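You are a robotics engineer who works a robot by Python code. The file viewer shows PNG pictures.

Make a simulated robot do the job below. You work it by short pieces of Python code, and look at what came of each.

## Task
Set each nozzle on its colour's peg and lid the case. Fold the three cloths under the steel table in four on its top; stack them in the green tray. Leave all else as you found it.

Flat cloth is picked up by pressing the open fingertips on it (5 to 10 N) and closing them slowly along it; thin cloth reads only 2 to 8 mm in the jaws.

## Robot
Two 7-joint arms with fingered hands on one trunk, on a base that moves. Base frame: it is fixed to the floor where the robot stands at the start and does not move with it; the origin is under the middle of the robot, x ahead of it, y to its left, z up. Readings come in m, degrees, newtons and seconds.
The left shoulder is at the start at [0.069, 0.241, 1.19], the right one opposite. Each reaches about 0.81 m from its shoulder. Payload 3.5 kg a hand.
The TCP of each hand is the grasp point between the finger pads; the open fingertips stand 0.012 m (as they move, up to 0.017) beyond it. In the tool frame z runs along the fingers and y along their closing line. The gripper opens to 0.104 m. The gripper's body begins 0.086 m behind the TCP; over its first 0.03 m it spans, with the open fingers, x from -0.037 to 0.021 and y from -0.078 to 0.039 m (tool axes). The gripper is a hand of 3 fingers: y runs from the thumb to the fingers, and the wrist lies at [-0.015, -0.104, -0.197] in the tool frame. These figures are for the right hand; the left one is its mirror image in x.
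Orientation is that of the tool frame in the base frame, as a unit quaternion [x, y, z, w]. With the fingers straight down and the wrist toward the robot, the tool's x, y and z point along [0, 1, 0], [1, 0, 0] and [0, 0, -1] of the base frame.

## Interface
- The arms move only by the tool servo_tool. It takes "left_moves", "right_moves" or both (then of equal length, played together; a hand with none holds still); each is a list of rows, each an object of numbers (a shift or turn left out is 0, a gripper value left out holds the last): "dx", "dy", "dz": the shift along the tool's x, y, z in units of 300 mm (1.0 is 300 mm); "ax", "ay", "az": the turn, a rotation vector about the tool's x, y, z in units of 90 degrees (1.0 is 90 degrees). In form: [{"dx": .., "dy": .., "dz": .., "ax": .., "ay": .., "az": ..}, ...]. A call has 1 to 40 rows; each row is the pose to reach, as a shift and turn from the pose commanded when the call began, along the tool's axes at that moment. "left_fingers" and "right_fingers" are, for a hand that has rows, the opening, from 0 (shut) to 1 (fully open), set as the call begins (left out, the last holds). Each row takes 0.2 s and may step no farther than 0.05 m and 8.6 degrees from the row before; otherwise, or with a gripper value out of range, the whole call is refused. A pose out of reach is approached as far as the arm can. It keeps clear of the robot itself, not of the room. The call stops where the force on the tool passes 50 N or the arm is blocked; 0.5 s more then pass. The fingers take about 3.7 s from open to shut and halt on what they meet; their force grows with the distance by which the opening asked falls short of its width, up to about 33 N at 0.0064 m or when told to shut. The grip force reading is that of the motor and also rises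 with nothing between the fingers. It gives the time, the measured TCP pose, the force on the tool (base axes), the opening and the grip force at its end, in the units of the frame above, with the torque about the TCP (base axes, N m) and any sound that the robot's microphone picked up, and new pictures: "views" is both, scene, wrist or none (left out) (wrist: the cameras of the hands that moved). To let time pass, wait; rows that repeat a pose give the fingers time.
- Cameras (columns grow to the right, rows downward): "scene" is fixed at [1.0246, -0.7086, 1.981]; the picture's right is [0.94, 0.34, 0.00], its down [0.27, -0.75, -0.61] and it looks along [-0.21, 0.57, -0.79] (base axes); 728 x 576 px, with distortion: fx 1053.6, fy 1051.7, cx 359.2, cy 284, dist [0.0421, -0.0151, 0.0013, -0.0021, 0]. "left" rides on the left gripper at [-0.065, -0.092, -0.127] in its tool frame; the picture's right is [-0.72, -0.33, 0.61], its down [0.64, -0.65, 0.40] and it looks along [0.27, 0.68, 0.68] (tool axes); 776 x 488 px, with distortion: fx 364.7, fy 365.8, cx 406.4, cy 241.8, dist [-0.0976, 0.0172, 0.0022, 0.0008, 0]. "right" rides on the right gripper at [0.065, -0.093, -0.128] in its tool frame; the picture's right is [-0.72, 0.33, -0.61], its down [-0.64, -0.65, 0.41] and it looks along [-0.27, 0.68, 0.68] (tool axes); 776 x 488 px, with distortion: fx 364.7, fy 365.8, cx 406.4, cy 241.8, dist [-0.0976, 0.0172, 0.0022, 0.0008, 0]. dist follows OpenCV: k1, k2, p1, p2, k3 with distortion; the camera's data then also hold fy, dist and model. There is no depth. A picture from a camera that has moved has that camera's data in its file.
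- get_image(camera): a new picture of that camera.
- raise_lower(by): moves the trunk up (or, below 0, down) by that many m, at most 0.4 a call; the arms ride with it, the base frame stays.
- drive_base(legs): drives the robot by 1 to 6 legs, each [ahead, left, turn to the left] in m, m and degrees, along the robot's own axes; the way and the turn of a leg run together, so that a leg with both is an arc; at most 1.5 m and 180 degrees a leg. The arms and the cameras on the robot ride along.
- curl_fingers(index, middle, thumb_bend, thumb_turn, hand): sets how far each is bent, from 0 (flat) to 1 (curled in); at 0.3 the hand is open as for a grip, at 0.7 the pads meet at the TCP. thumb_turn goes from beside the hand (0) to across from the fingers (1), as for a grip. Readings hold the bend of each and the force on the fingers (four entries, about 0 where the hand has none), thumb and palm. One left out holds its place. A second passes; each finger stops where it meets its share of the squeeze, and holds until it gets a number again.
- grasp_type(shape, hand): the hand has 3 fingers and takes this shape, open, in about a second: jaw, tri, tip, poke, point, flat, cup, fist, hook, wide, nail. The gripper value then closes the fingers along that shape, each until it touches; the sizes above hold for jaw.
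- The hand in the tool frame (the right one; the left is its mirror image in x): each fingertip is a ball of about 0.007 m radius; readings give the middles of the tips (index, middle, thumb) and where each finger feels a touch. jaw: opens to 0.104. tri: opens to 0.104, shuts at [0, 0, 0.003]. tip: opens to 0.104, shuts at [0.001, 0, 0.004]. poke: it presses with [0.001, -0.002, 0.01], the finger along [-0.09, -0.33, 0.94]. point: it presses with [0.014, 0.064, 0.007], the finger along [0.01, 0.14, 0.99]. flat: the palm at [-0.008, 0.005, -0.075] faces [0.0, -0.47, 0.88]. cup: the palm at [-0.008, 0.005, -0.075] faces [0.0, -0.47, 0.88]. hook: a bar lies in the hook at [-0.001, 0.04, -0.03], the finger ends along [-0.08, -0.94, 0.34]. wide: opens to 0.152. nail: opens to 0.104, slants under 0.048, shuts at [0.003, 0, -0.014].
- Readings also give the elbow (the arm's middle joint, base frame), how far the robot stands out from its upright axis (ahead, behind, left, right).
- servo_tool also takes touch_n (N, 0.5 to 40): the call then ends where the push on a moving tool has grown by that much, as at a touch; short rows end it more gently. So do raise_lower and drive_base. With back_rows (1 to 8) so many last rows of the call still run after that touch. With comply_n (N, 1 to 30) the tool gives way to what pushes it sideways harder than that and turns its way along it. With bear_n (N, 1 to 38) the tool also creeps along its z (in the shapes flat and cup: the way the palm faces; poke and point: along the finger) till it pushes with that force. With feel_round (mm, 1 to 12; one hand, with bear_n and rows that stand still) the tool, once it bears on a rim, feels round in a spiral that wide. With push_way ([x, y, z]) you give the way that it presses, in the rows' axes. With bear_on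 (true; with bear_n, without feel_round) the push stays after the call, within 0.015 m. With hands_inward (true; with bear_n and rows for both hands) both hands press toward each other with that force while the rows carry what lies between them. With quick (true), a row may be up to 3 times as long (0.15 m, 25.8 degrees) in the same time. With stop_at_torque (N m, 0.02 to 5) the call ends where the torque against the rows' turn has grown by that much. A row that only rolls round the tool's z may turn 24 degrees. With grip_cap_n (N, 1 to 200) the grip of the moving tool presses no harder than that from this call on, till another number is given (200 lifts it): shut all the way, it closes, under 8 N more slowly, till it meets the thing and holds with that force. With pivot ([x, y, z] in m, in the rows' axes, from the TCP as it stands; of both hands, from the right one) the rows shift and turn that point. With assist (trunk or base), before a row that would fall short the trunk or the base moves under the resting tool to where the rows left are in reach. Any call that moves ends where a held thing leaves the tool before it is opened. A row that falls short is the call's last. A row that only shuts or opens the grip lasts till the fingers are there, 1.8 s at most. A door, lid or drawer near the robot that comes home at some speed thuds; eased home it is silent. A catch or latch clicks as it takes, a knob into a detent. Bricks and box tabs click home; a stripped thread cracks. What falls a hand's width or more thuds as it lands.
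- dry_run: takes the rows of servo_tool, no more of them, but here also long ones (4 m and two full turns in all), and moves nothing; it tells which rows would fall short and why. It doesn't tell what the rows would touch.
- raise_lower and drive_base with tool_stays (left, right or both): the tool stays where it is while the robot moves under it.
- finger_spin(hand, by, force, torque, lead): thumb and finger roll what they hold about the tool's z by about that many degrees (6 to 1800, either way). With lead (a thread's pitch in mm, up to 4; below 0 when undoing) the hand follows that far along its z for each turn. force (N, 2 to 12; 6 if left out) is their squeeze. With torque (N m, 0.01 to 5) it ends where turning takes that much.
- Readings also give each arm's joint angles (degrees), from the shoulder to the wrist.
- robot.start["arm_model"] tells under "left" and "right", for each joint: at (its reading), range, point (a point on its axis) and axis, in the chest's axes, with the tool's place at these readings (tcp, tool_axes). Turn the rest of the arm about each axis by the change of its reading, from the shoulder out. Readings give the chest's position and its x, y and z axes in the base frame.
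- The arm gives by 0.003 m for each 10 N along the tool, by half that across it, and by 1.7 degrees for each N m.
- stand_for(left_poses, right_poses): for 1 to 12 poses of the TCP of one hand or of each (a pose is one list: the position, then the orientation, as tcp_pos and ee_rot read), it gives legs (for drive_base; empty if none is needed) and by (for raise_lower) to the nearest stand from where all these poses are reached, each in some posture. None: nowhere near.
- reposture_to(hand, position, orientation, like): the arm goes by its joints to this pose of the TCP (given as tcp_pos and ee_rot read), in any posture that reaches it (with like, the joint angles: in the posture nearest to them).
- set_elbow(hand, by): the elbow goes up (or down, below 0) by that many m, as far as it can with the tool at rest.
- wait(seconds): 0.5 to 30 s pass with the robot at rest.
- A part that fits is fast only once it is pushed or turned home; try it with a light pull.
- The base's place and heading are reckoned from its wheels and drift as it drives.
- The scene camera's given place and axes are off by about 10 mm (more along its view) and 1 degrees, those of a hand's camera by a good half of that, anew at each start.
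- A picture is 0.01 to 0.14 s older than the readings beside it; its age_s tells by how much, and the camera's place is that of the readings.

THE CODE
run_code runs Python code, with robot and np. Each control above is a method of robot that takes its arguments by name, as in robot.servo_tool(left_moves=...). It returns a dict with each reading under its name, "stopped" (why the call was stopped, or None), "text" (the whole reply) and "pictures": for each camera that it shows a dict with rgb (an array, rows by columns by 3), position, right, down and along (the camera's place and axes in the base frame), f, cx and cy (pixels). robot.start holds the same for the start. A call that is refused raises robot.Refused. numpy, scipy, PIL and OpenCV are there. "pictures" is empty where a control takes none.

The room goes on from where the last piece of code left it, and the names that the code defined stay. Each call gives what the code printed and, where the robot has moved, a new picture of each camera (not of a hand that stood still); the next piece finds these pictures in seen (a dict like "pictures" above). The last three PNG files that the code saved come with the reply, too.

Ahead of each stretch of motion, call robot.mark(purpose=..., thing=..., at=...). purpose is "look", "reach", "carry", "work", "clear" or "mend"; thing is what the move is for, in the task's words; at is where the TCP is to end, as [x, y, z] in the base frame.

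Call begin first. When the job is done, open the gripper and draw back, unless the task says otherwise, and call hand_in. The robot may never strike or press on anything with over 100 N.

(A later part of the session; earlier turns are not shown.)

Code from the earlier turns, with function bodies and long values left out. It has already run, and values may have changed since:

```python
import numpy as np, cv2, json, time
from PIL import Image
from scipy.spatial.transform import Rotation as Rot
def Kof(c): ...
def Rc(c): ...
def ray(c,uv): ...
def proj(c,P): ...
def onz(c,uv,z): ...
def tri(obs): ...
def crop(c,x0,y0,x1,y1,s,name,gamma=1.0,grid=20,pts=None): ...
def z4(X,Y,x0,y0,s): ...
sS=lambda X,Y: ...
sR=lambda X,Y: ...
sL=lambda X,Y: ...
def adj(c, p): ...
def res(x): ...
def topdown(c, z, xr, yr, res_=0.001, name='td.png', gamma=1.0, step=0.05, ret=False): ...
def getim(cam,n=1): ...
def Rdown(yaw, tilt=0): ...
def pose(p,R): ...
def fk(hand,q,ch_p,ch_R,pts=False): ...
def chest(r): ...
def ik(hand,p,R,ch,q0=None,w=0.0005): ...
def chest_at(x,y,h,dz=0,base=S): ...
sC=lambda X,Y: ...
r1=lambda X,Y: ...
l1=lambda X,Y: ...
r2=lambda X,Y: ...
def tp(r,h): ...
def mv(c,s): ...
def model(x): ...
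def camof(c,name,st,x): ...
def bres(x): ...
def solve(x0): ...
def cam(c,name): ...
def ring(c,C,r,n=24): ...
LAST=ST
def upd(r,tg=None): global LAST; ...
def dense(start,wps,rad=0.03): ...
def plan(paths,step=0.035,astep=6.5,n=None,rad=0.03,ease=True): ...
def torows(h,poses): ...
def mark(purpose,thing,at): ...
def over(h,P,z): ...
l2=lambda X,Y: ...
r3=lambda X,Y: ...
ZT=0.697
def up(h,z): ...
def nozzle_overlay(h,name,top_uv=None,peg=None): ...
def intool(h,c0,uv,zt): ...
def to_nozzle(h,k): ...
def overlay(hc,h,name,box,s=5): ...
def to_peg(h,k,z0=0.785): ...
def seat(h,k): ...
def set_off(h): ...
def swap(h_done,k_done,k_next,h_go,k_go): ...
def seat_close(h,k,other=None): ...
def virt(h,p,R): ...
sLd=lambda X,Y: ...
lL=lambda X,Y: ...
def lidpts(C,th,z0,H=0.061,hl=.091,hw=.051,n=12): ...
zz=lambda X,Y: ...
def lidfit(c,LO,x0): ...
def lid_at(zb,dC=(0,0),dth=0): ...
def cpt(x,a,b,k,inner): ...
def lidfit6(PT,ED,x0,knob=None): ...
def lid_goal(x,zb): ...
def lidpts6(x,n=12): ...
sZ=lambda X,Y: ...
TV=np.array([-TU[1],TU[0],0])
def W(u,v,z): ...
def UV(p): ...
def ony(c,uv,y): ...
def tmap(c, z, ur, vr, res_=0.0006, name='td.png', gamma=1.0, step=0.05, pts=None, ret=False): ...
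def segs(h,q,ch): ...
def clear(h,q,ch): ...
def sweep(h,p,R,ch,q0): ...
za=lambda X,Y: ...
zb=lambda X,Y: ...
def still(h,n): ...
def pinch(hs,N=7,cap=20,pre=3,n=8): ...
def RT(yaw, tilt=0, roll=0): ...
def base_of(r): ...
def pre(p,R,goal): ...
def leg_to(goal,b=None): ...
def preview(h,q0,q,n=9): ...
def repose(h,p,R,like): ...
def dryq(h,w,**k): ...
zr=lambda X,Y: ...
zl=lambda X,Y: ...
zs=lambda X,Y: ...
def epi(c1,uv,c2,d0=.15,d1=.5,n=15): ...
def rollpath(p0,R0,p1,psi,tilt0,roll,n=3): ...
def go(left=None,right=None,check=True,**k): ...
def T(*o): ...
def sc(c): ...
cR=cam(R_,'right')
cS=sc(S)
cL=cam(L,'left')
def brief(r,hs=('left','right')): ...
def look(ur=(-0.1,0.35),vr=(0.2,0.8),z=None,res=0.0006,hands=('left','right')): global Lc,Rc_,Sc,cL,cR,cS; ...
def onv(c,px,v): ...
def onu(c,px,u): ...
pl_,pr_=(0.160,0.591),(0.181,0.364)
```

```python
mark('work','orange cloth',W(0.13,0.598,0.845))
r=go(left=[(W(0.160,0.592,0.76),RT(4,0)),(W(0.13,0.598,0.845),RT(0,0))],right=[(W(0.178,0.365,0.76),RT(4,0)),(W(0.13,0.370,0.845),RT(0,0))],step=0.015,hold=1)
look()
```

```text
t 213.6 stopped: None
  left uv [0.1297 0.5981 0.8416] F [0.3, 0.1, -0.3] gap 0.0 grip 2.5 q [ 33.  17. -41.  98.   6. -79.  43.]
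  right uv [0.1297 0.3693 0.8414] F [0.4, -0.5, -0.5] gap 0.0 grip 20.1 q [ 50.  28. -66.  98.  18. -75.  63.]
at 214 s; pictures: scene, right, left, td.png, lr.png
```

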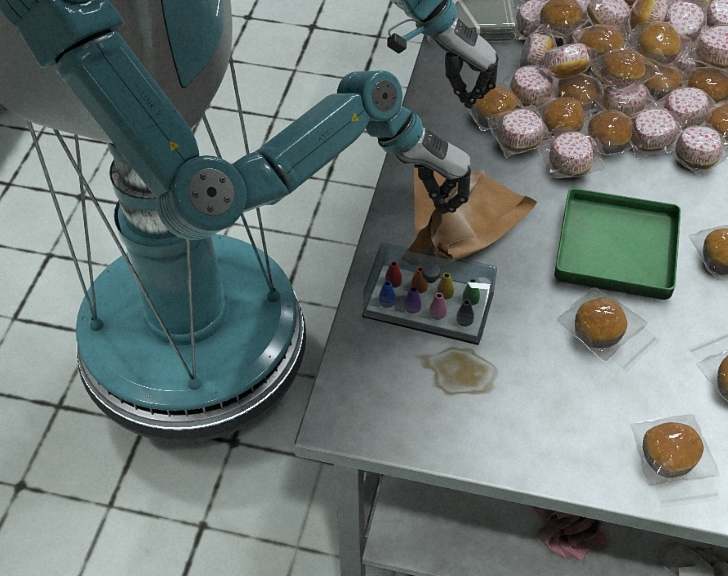

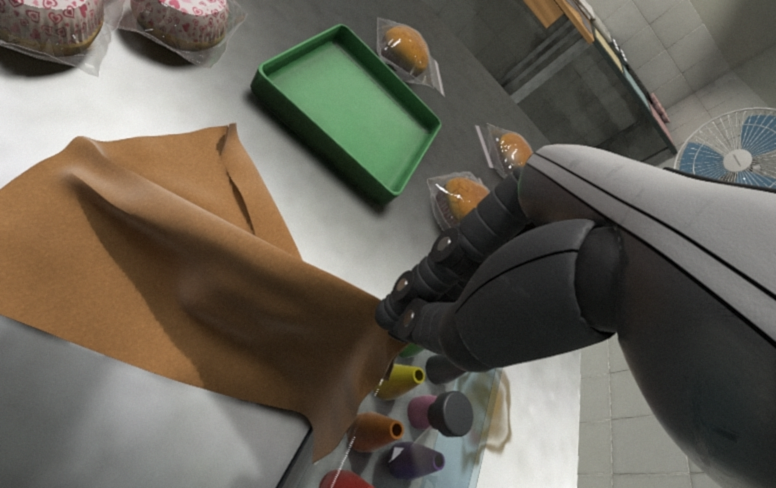

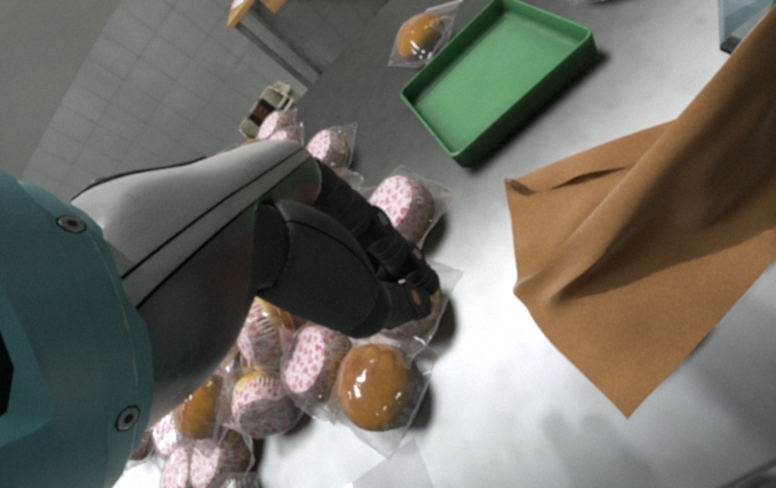

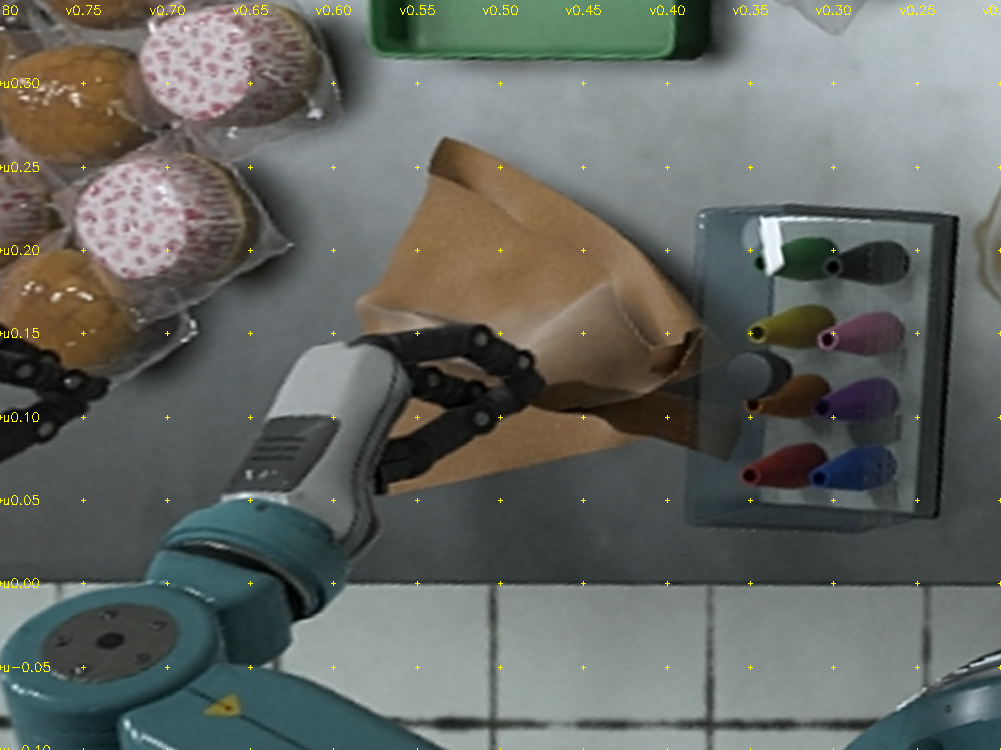

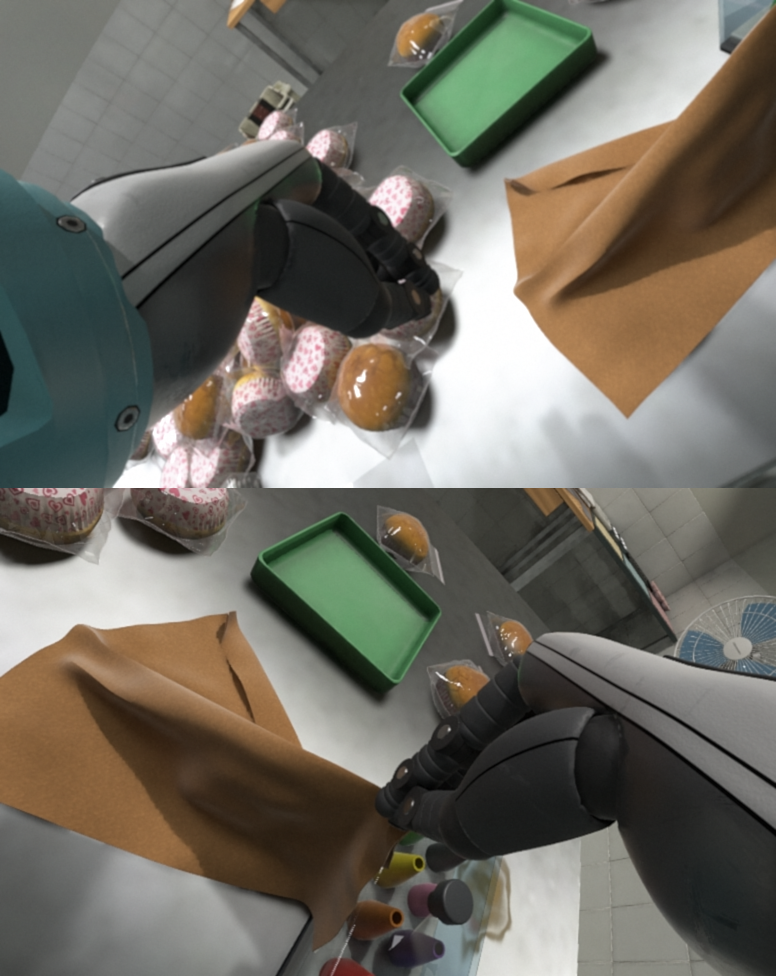

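```python
ap=T((cL,(514,291)),(cR,(79,138)));print('apex',ap)
nl=UV(onz(cL,(628,417),0.698));fl=T((cL,(505,180)),(cR,(234,125)));print(nl,fl)
print('ridge',T((cL,(552,290)),(cR,(100,165))))
for p in [(560,355),(530,315),(519,275),(512,230)]: print(UV(onz(cL,p,0.699)))
crop(Lc,480,150,700,430,3.5,'a.png',gamma=0.8)
print(LAST['left_fingertips'],LAST['right_fingertips'])
```

```text
apex (array([0.171 , 0.5778, 0.7021]), [0.0003, 0.0003])
[0.0543 0.5634 0.698 ] (array([0.2707, 0.5233, 0.7025]), [0.0003, 0.0003])
ridge (array([0.158 , 0.5529, 0.7035]), [0.0057, 0.0057])
[0.1096 0.5769 0.699 ]
[0.1478 0.5786 0.699 ]
[0.182  0.5672 0.699 ]
[0.2222 0.5484 0.699 ]
[[-0.0067, 0.0022, 0.0038], [0.011, 0.0035, 0.0039], [0.0014, -0.004, 0.0025]] [[0.0064, -0.0027, 0.0016], [-0.0107, 0.0047, 0.0059], [-0.0026, -0.0012, 0.002]]
at 214 s; pictures: a.png
```

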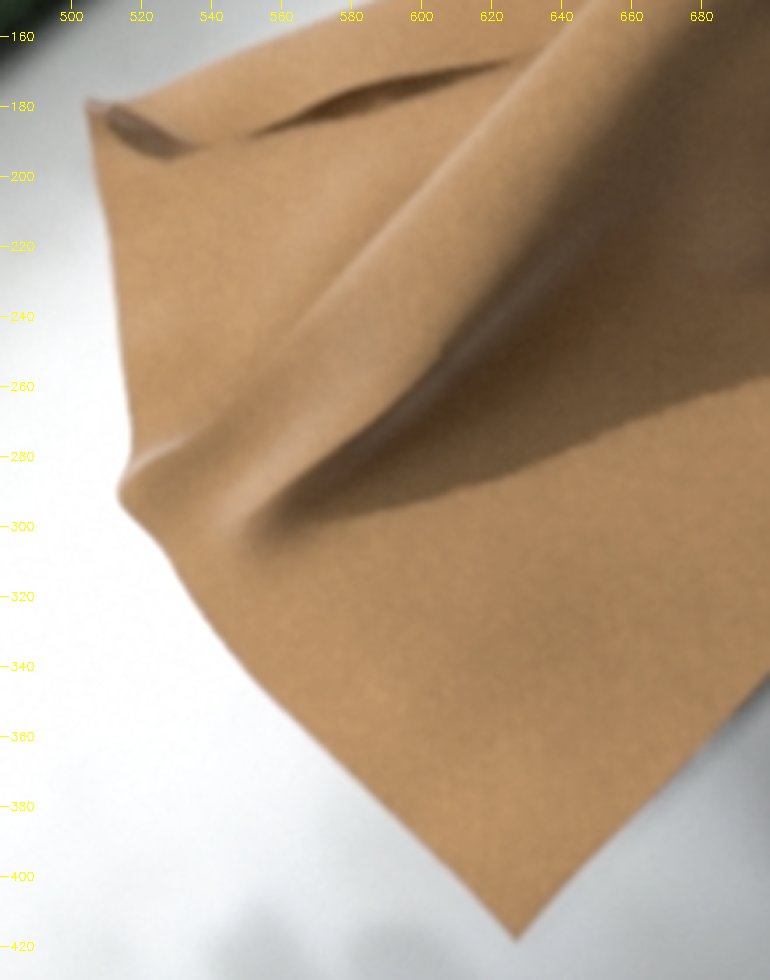

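```python
p=(0.173,0.551)
mark('mend','orange cloth',W(*p,0.713))
r=go(left=[(W(0.168,0.556,0.77),RT(-13,0)),(W(*p,0.726),RT(-15,0))],lf=0.42,step=0.02,n=9,quiet=True)
r=go(left=[W(*p,0.705)],touch_n=4,step=0.008,ease=False)
r=pinch(('left',))
r=go(left=[up('left',0.74)],step=0.01,hold=1)
print(r['left_fingertips'])
look(hands=('left','right'))
```

```text
t 217.1 stopped: stopped in row 3 (left hand): the force on the tool changed by as much as was asked; the commanded pose now lies on the row's line, as far along as the tool got
  left uv [0.1726 0.5514 0.7126] F [-0.3, -0.2, 1.9] gap 0.0441 grip 0.0 q [ 39.   6. -47.  56.  11. -44.  28.]
t 217.8 stopped: None
  left uv [0.173  0.5505 0.7122] F [-0.9, 0.1, 5.8] gap 0.0441 grip 0.0 q [ 39.   6. -47.  56.  11. -44.  28.]
t 222.1 stopped: None
  left uv [0.1727 0.5508 0.713 ] F [0.5, -0.4, 5.8] gap 0.0 grip 19.6 q [ 39.   6. -47.  56.  11. -44.  28.]
[[-0.0054, 0.0028, 0.0045], [0.0109, 0.0019, 0.0041], [-0.0007, -0.0114, 0.0043]]
t 223.7 stopped: None
  left uv [0.1722 0.5512 0.737 ] F [-0.4, -0.5, 0.3] gap 0.0 grip 20.0 q [ 38.   8. -46.  63.  12. -50.  28.]
[[-0.0054, 0.0028, 0.0045], [0.0109, 0.0019, 0.0041], [-0.0007, -0.0114, 0.0043]]
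at 224 s; pictures: scene, left, td.png, lr.png
```

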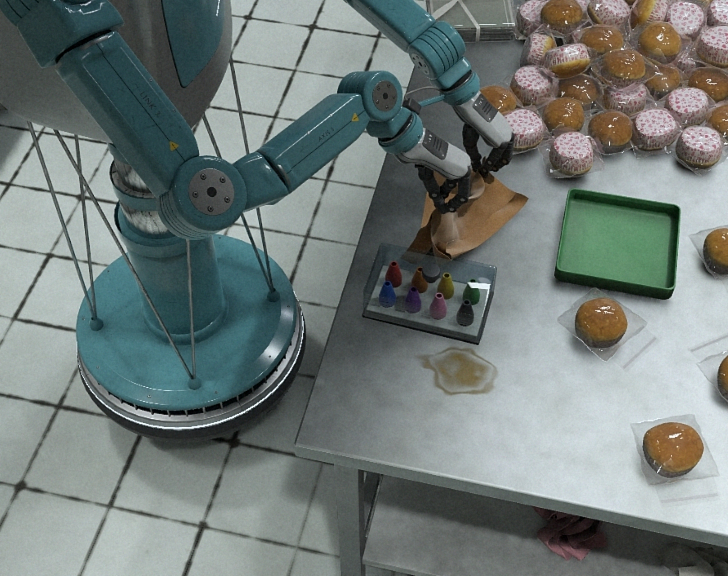

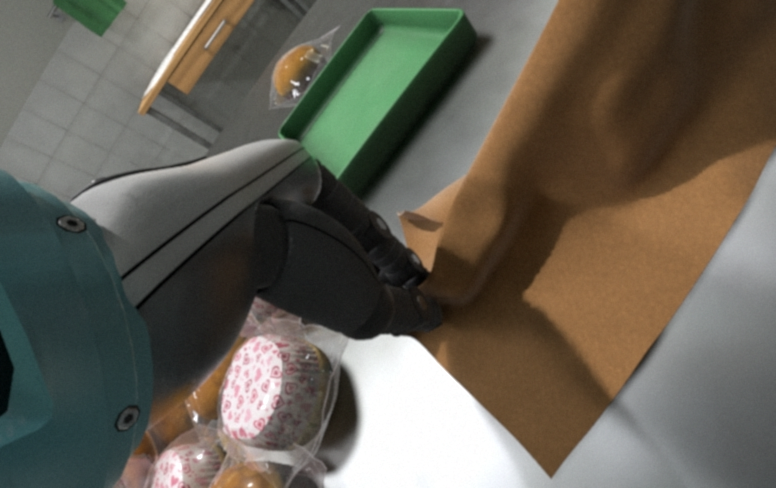

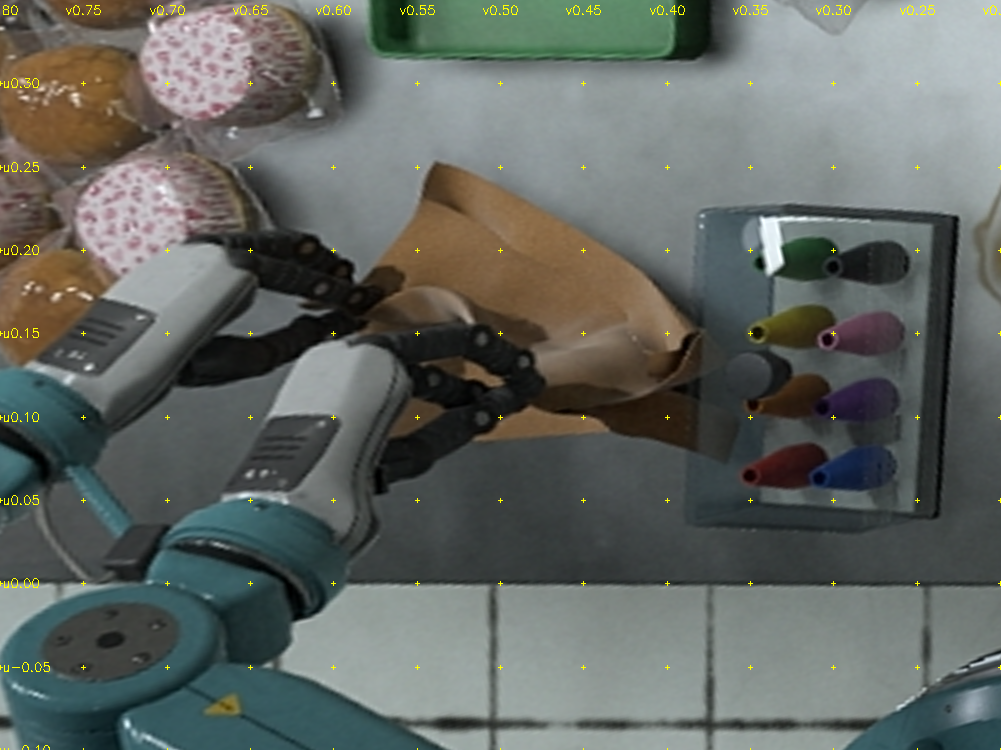

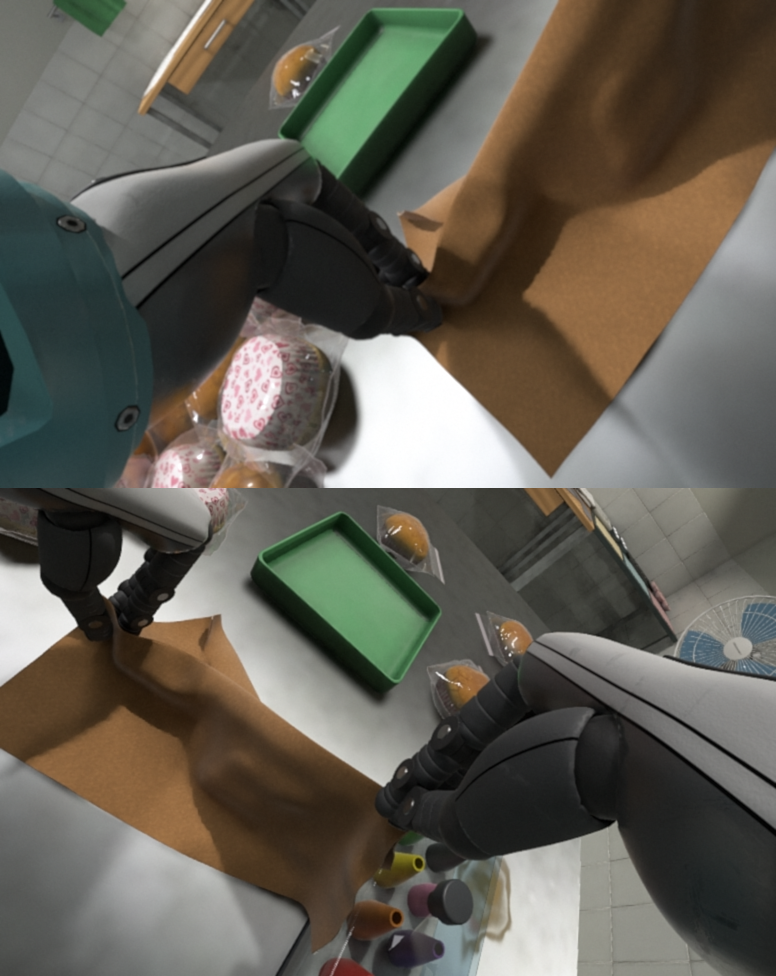

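```python
mark('work','orange cloth',W(-0.03,0.598,0.80))
r=go(left=[(W(0.14,0.59,0.85),RT(-5,0)),(W(0.02,0.598,0.85),RT(0,0)),(W(-0.03,0.598,0.83),RT(0,0))],right=[(W(0.125,0.372,0.85),RT(0,0)),(W(0.124,0.373,0.85),RT(0,0))][:1]+[(W(0.02,0.376,0.85),RT(0,0)),(W(-0.03,0.376,0.83),RT(0,0))],dry=True)
pl=plan({'left':[(W(0.14,0.59,0.85),RT(-5,0)),(W(0.02,0.598,0.85),RT(0,0)),(W(-0.03,0.598,0.83),RT(0,0))],'right':[(W(0.125,0.372,0.85),RT(0,0)),(W(0.02,0.376,0.85),RT(0,0)),(W(-0.03,0.376,0.83),RT(0,0))]},step=0.02)
print([round(float(np.linalg.norm(a[0]-b[0])),3) for a,b in zip(pl['left'],pl['right'])])
```

```text
dry 10 every row is in reach
left fingertips at the last pose, as now bent (base frame): [[0.575, 0.529, 0.823], [0.572, 0.545, 0.823], [0.561, 0.532, 0.823]]
right fingertips at the last pose, as now bent (base frame): [[0.596, 0.317, 0.825], [0.606, 0.302, 0.822], [0.599, 0.309, 0.825]]
[0.213, 0.212, 0.212, 0.215, 0.219, 0.224, 0.226, 0.225, 0.224, 0.223, 0.223, 0.223, 0.223, 0.222, 0.222, 0.222]
at 224 s; pictures: scene
```

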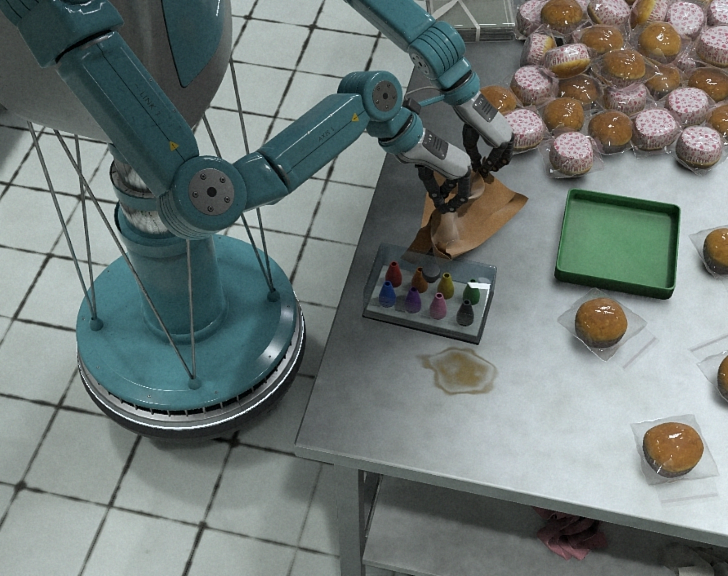

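```python
r=go(left=[(W(0.135,0.583,0.85),RT(-5,0)),(W(0.02,0.595,0.85),RT(0,0)),(W(-0.035,0.597,0.825),RT(0,0))],right=[(W(0.125,0.374,0.85),RT(0,0)),(W(0.02,0.379,0.85),RT(0,0)),(W(-0.035,0.379,0.825),RT(0,0))],step=0.022,hold=1)
look()
crop(Sc,290,60,420,270,5,'s.png',gamma=0.8)
```

```text
t 227.2 stopped: None
  left uv [-0.0355  0.5984  0.8219] F [0.5, -0.1, 0.8] gap 0.0 grip 19.6 q [  8.  26. -46. 127.  -9. -86.  52.]
  right uv [-0.0349  0.3778  0.8221] F [0.1, -0.2, 0.3] gap 0.0 grip 19.9 q [ 33.  35. -74. 126.  -0. -90.  77.]
at 229 s; pictures: scene, right, left, td.png, lr.png, s.png
```

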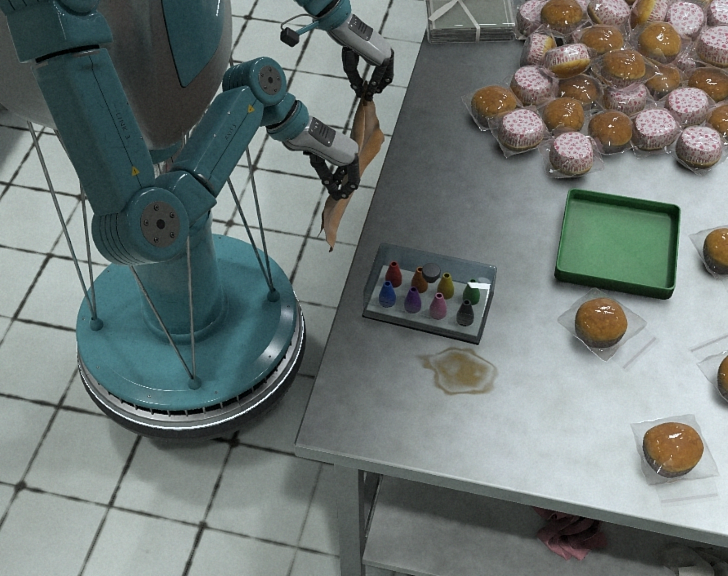

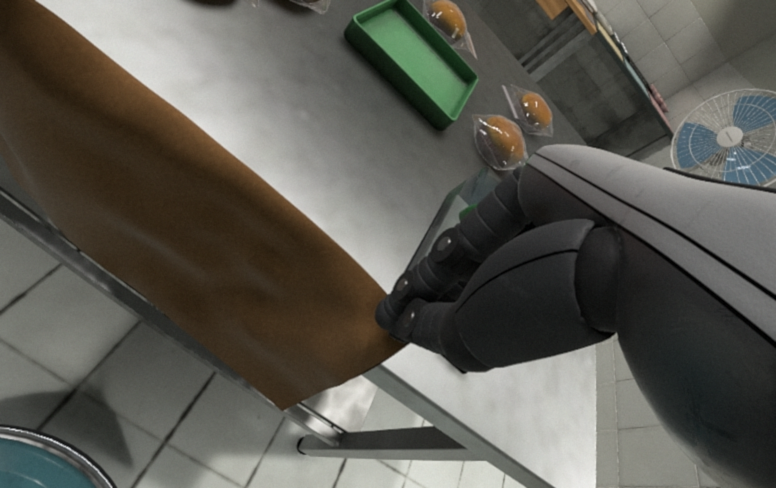

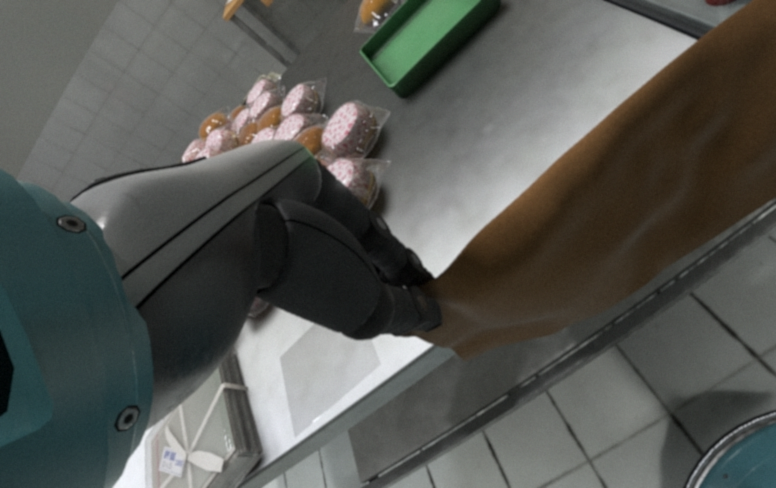

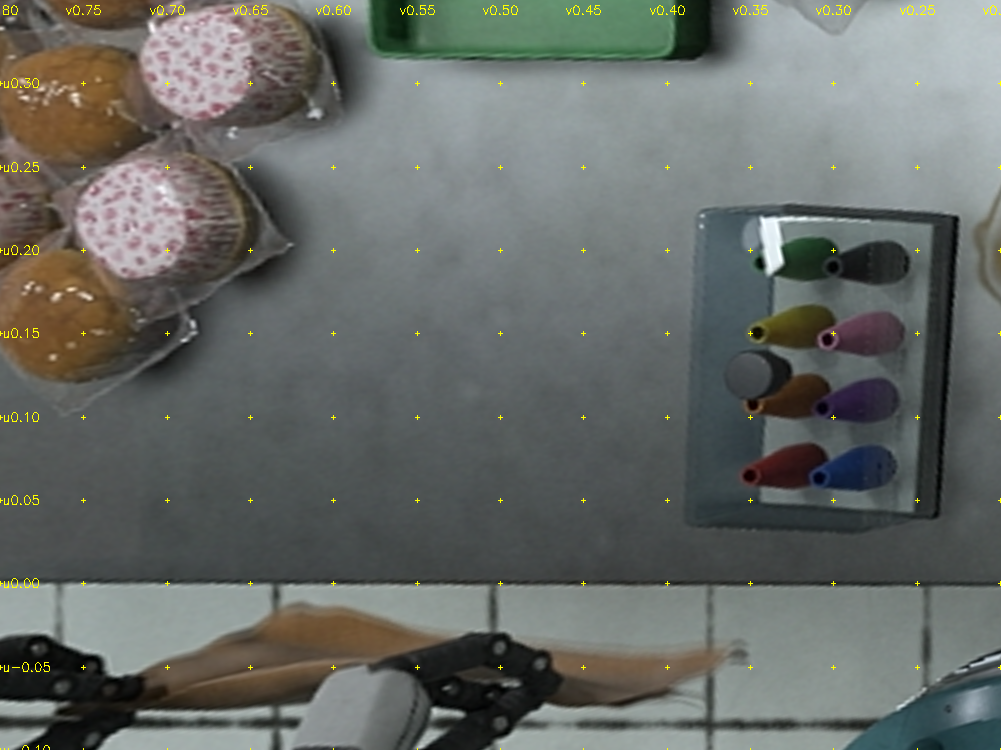

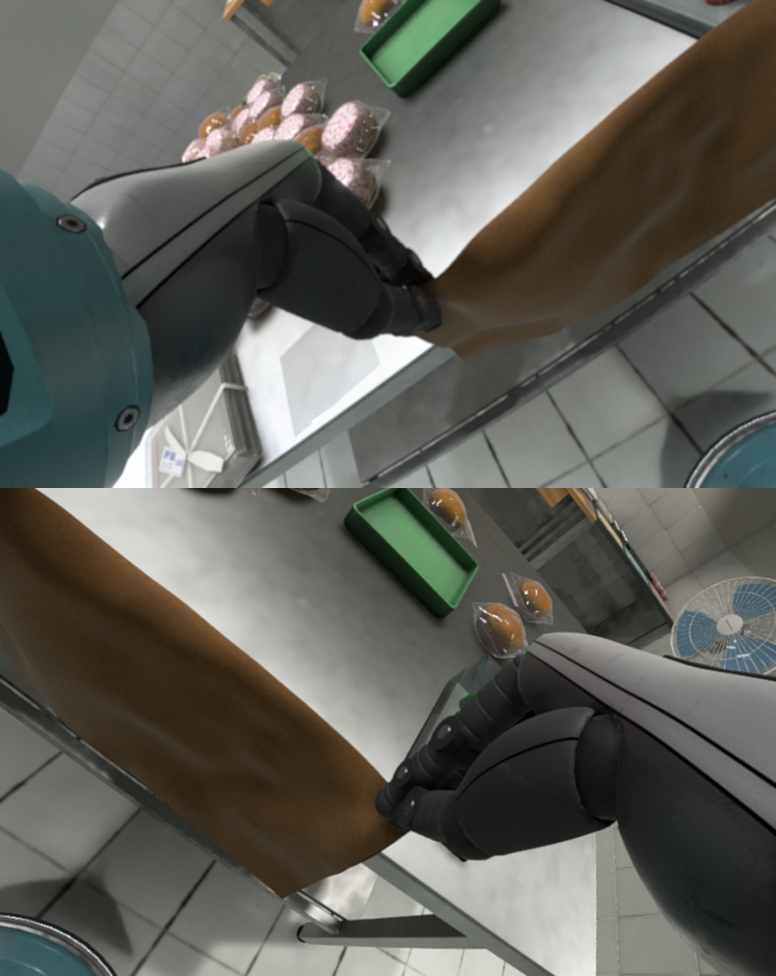

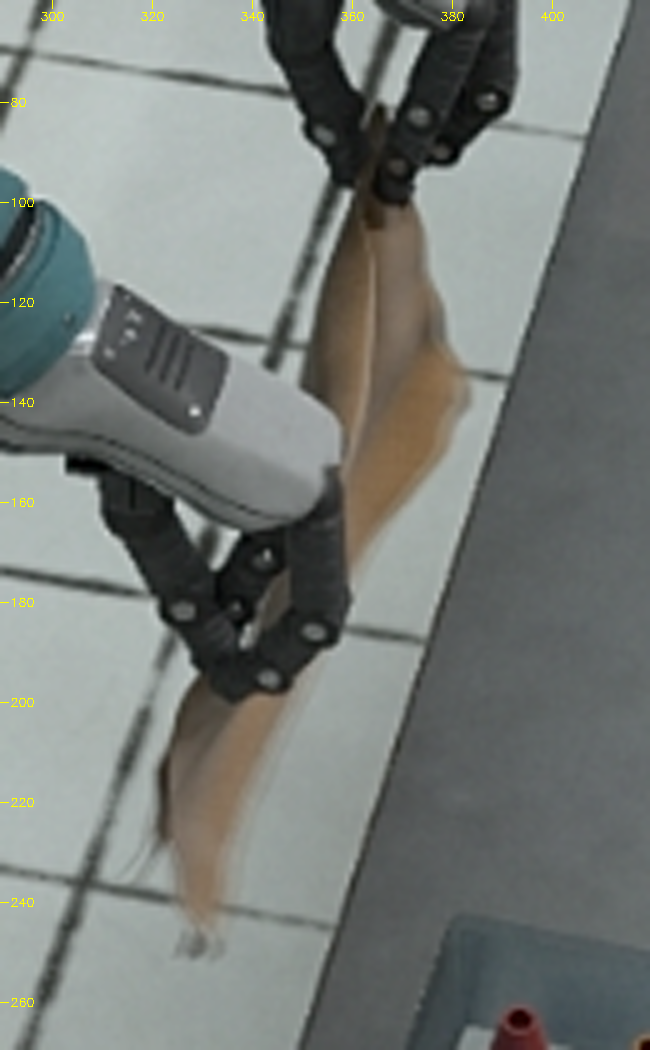

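```python
mark('work','orange cloth',W(0.15,0.597,0.724))
r=go(left=[(W(-0.03,0.597,0.765),RT(0,0)),(W(0.05,0.597,0.75),RT(0,-5)),(W(0.148,0.597,0.724),RT(0,-15))],right=[(W(-0.03,0.379,0.783),RT(0,0)),(W(0.06,0.379,0.76),RT(0,-3)),(W(0.165,0.379,0.724),RT(0,-8))],step=0.018,hold=1)
look()
```

```text
t 232.7 stopped: None
  left uv [0.1471 0.5978 0.7205] F [-0.6, -0.6, 0.5] gap 0.0 grip 20.2 q [ 40.   7. -42.  58.  15. -64.  34.]
  right uv [0.1646 0.3791 0.7203] F [0.0, -0.6, 0.0] gap 0.0 grip 20.1 q [ 50.  13. -69.  58.  24. -53.  54.]
at 233 s; pictures: scene, right, left, td.png, lr.png
```

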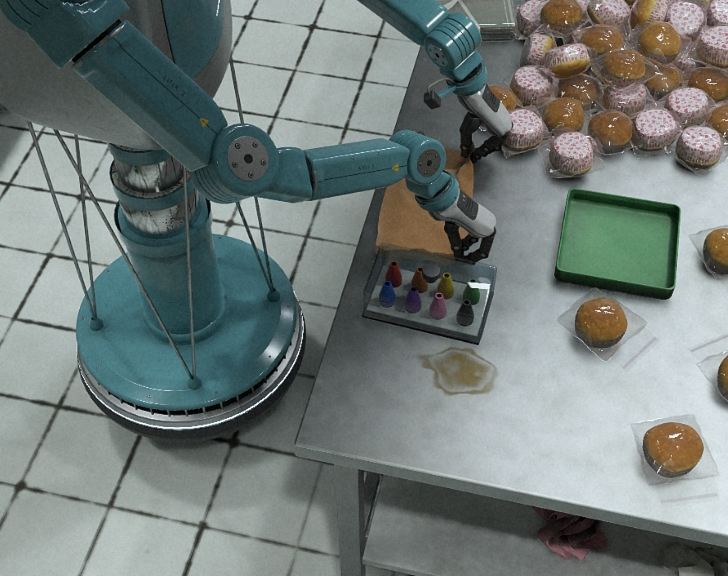

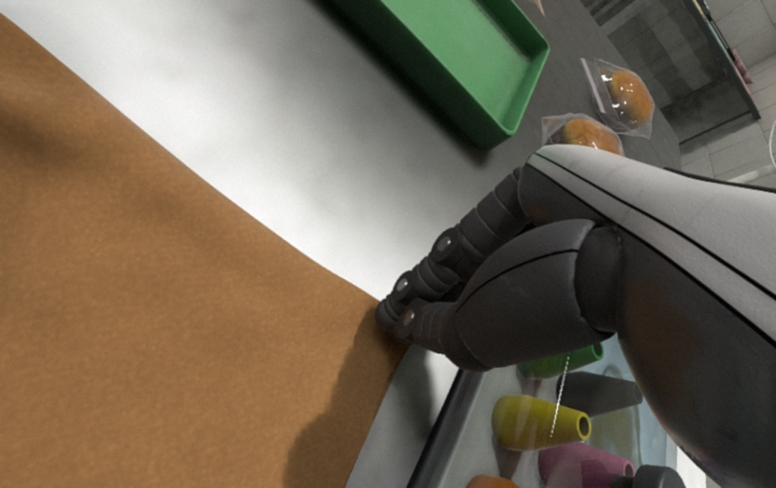

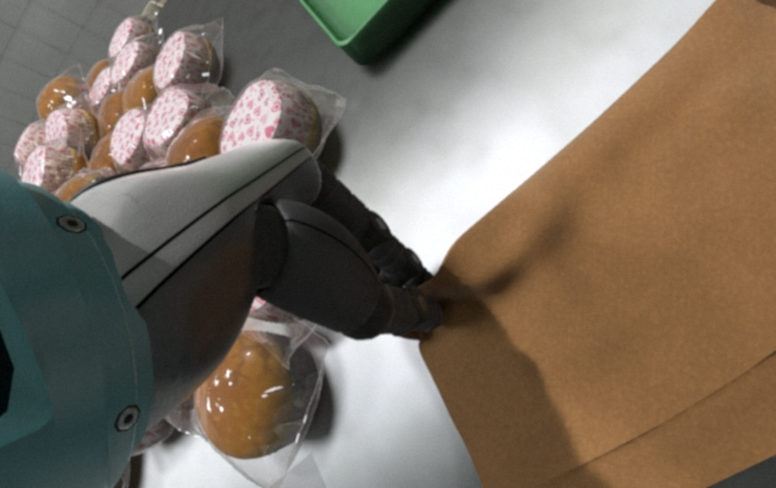

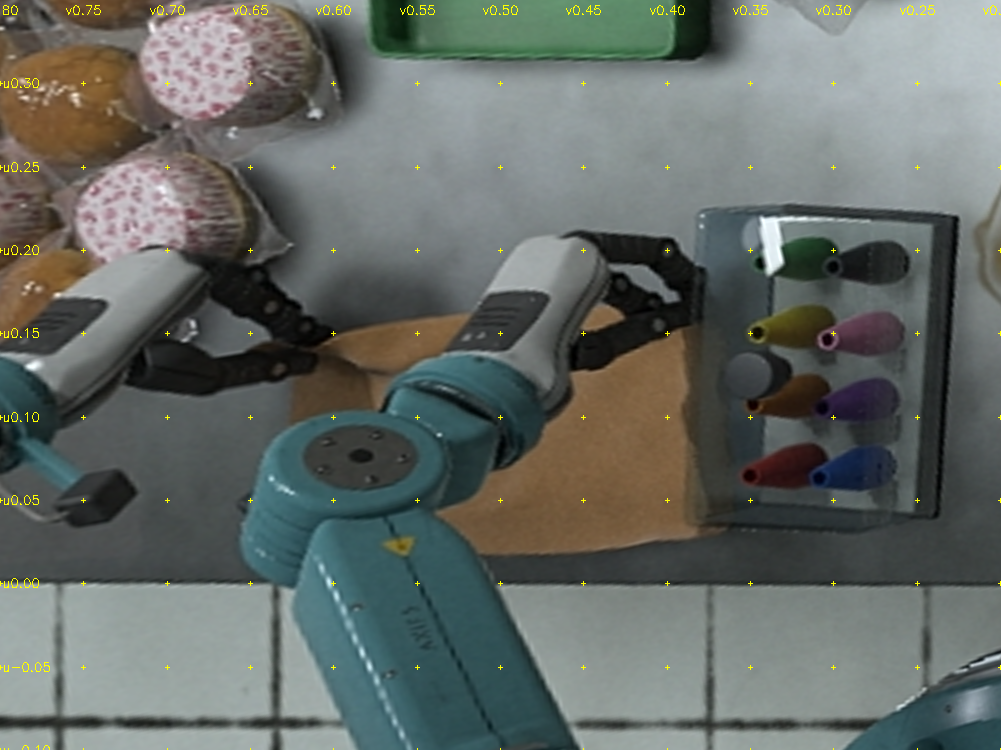

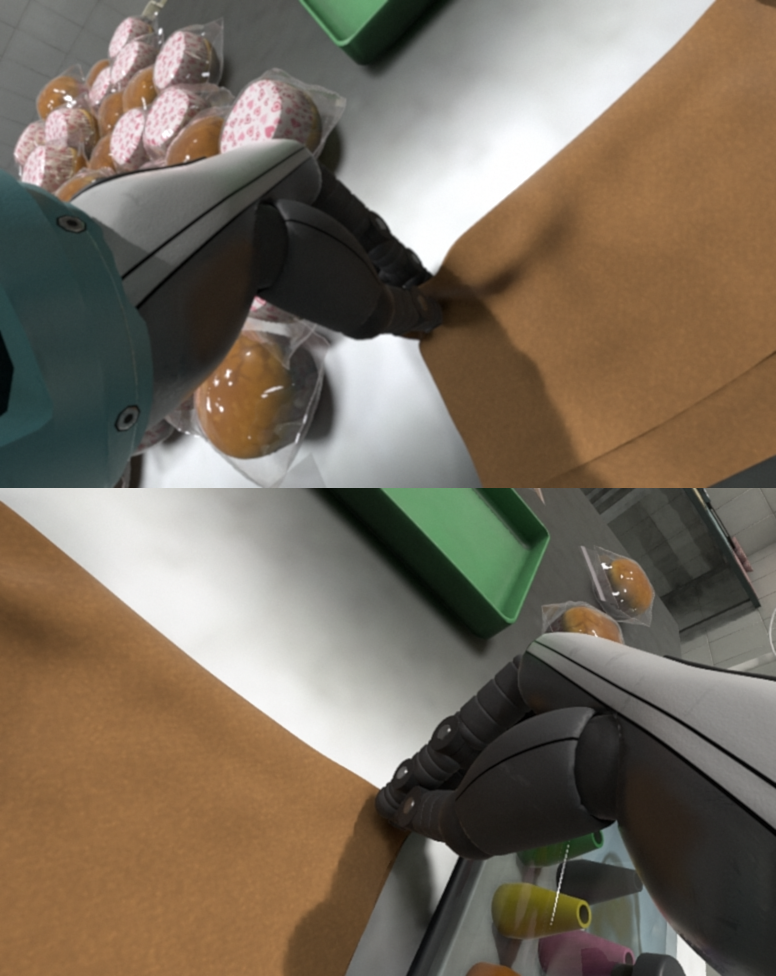

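```python
print('top',[UV(onz(cL,p,0.70)) for p in [(545,478),(660,424),(774,353)]],'bot',[UV(onz(cL,p,0.698)) for p in [(715,487),(774,459)]])
crop(Sc,360,170,430,270,9,'s.png',gamma=0.8)
a=tmap(cS,ZT,(-0.01,0.2),(0.33,0.55),0.0003,ret=True).astype(float)
g=a[...,0]; g=np.clip((g-120)*3,0,255).astype(np.uint8); Image.fromarray(g).save('g.png')
```

```text
top [array([0.0494, 0.5986, 0.7   ]), array([0.0452, 0.5461, 0.7   ]), array([0.0449, 0.4973, 0.7   ])] bot [array([0.018 , 0.5445, 0.698 ]), array([0.017, 0.522, 0.698])]
at 233 s; pictures: s.png, g.png
```

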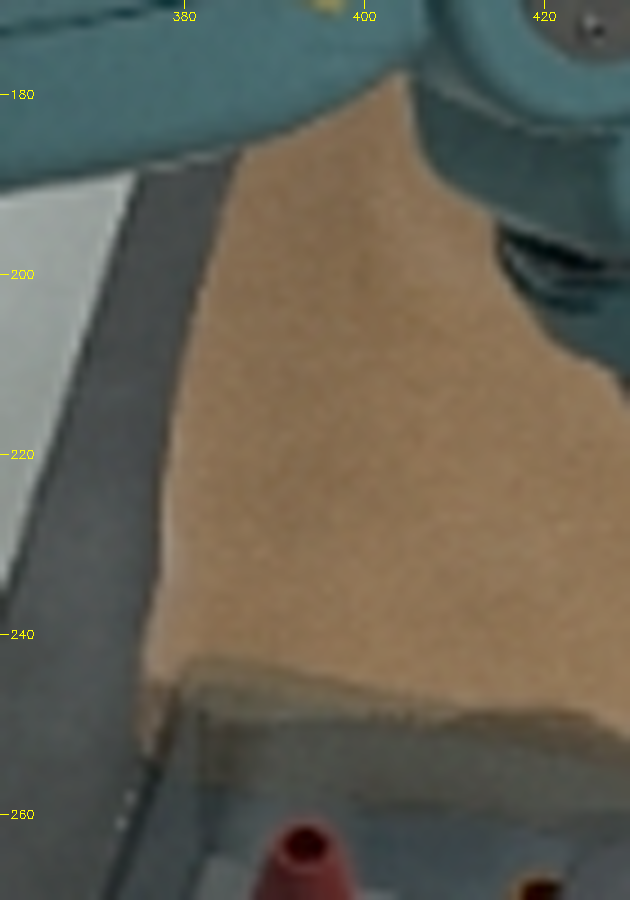

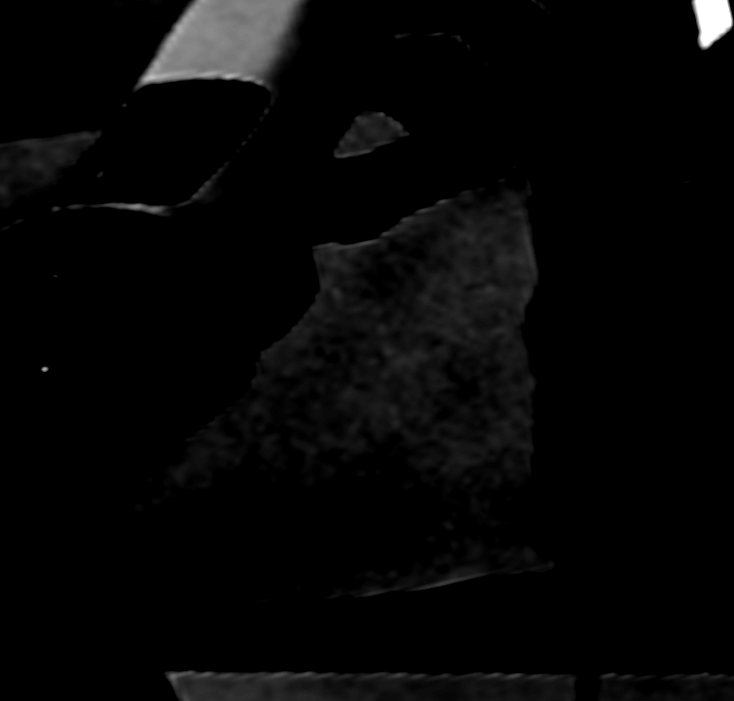

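```python
mark('clear','orange cloth',W(0.085,0.59,0.775))
r=go(left=[(W(0.152,0.597,0.728),RT(0,-12))],right=[(W(0.165,0.379,0.728),RT(0,-6))],lf=0.36,rf=0.36,n=6,ease=False,quiet=True)
r=go(left=[(W(0.15,0.595,0.765),RT(0,-6)),(W(0.085,0.588,0.775),RT(0,0))],right=[(W(0.16,0.382,0.765),RT(0,-3)),(W(0.085,0.392,0.775),RT(0,0))],step=0.022)
look()
```

```text
t 236.2 stopped: None
  left uv [0.0857 0.5882 0.7756] F [0.2, -0.1, 0.1] gap 0.0361 grip 0.1 q [ 24.  18. -45.  97.  -1. -71.  48.]
  right uv [0.0843 0.3915 0.7718] F [0.3, -0.6, -0.1] gap 0.0342 grip 0.0 q [ 43.  25. -73.  95.   8. -71.  72.]
at 236 s; pictures: scene, right, left, td.png, lr.png
```

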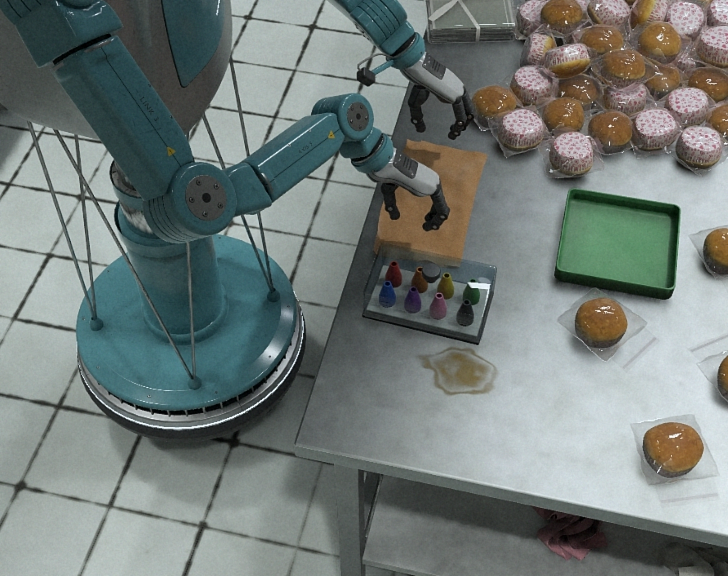

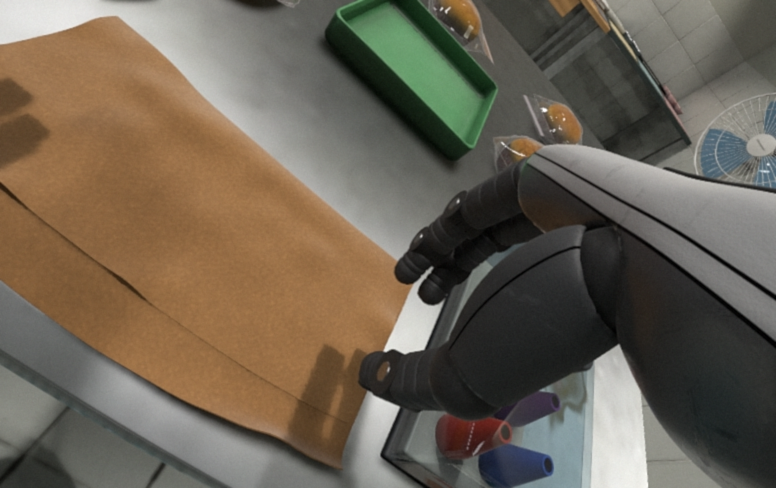

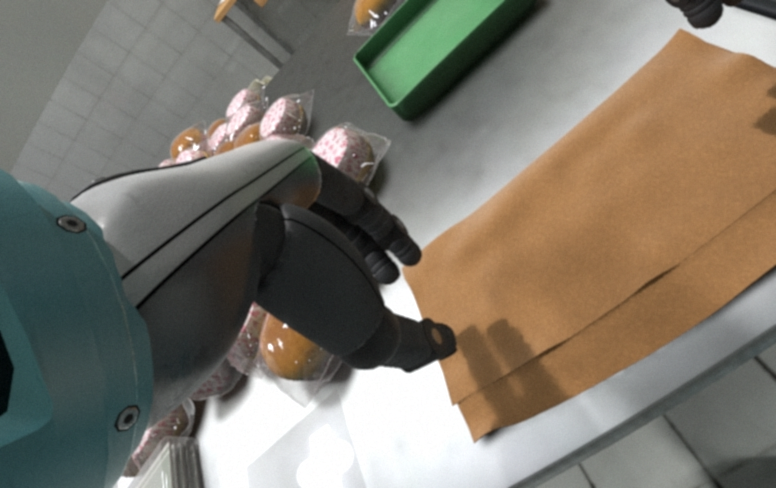

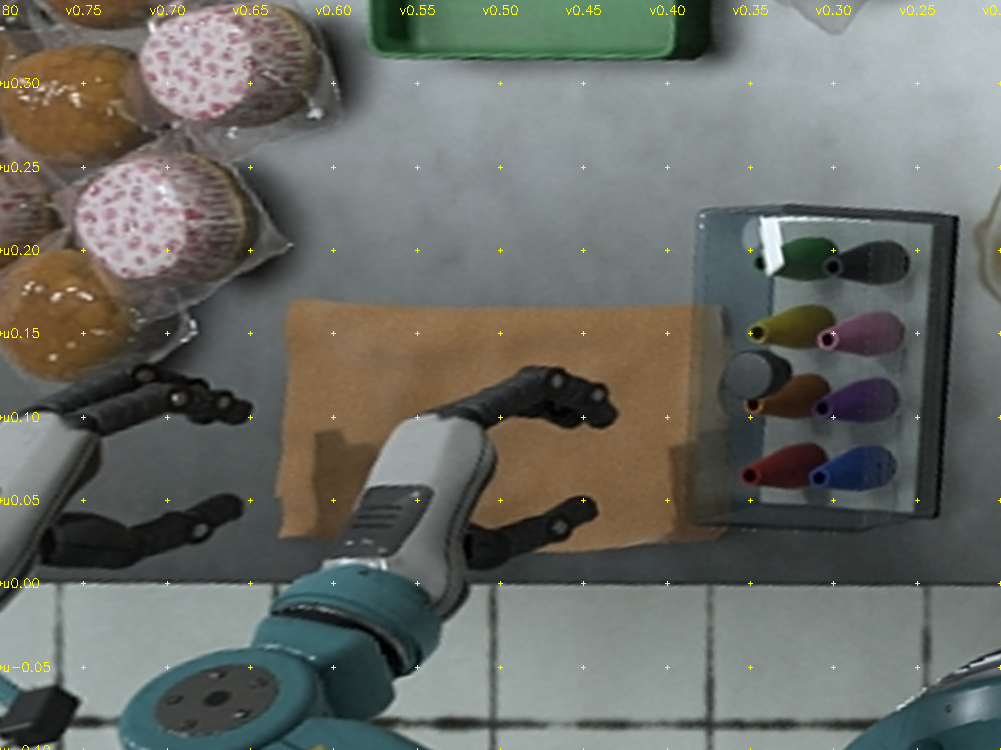

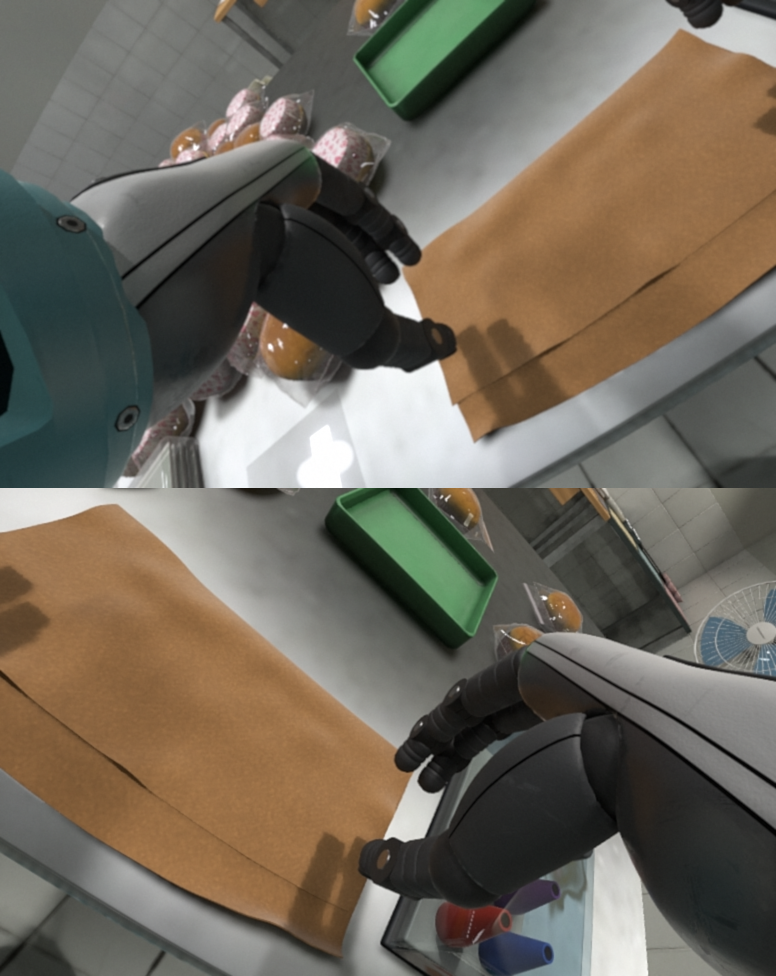

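```python
def PQ(p,R): return list(map(float,p))+list(map(float,Rot.from_matrix(R).as_quat()))
def RY(yaw,tilt=0,lean=0):
    # lean>0: wrist leans toward the robot (-u), whatever the yaw
    return Rot.from_rotvec(-TV*np.radians(lean)).as_matrix()@RT(yaw,tilt)
print(np.round(RY(90,0,20),2))
for lean in (0,15,25):
    Lp=[PQ(W(0.148,0.496,0.713),RY(-90)),PQ(W(0.148,0.45,0.86),RY(-90)),PQ(W(0.45,0.36,0.80),RY(-90,0,lean)),PQ(W(0.45,0.53,0.735),RY(-90,0,lean))]
    Rp=[PQ(W(0.068,0.496,0.713),RY(90)),PQ(W(0.068,0.45,0.86),RY(90)),PQ(W(0.37,0.36,0.80),RY(90,0,lean)),PQ(W(0.37,0.53,0.735),RY(90,0,lean))]
    print(lean,robot.stand_for(left_poses=Lp,right_poses=Rp)['text'][:300])
```

```text
[[-0.93 -0.12  0.34]
 [-0.12  0.99  0.04]
 [-0.34  0.   -0.94]]
0 legs: None
by: None
15 legs: [[0.15, 0.075, 0.0], [0.0, 0.0, -15.0]]
by: -0.2
25 legs: [[0.15, 0.0, 0.0], [0.0, 0.0, -15.0]]
by: -0.2
at 236 s; pictures: scene
```

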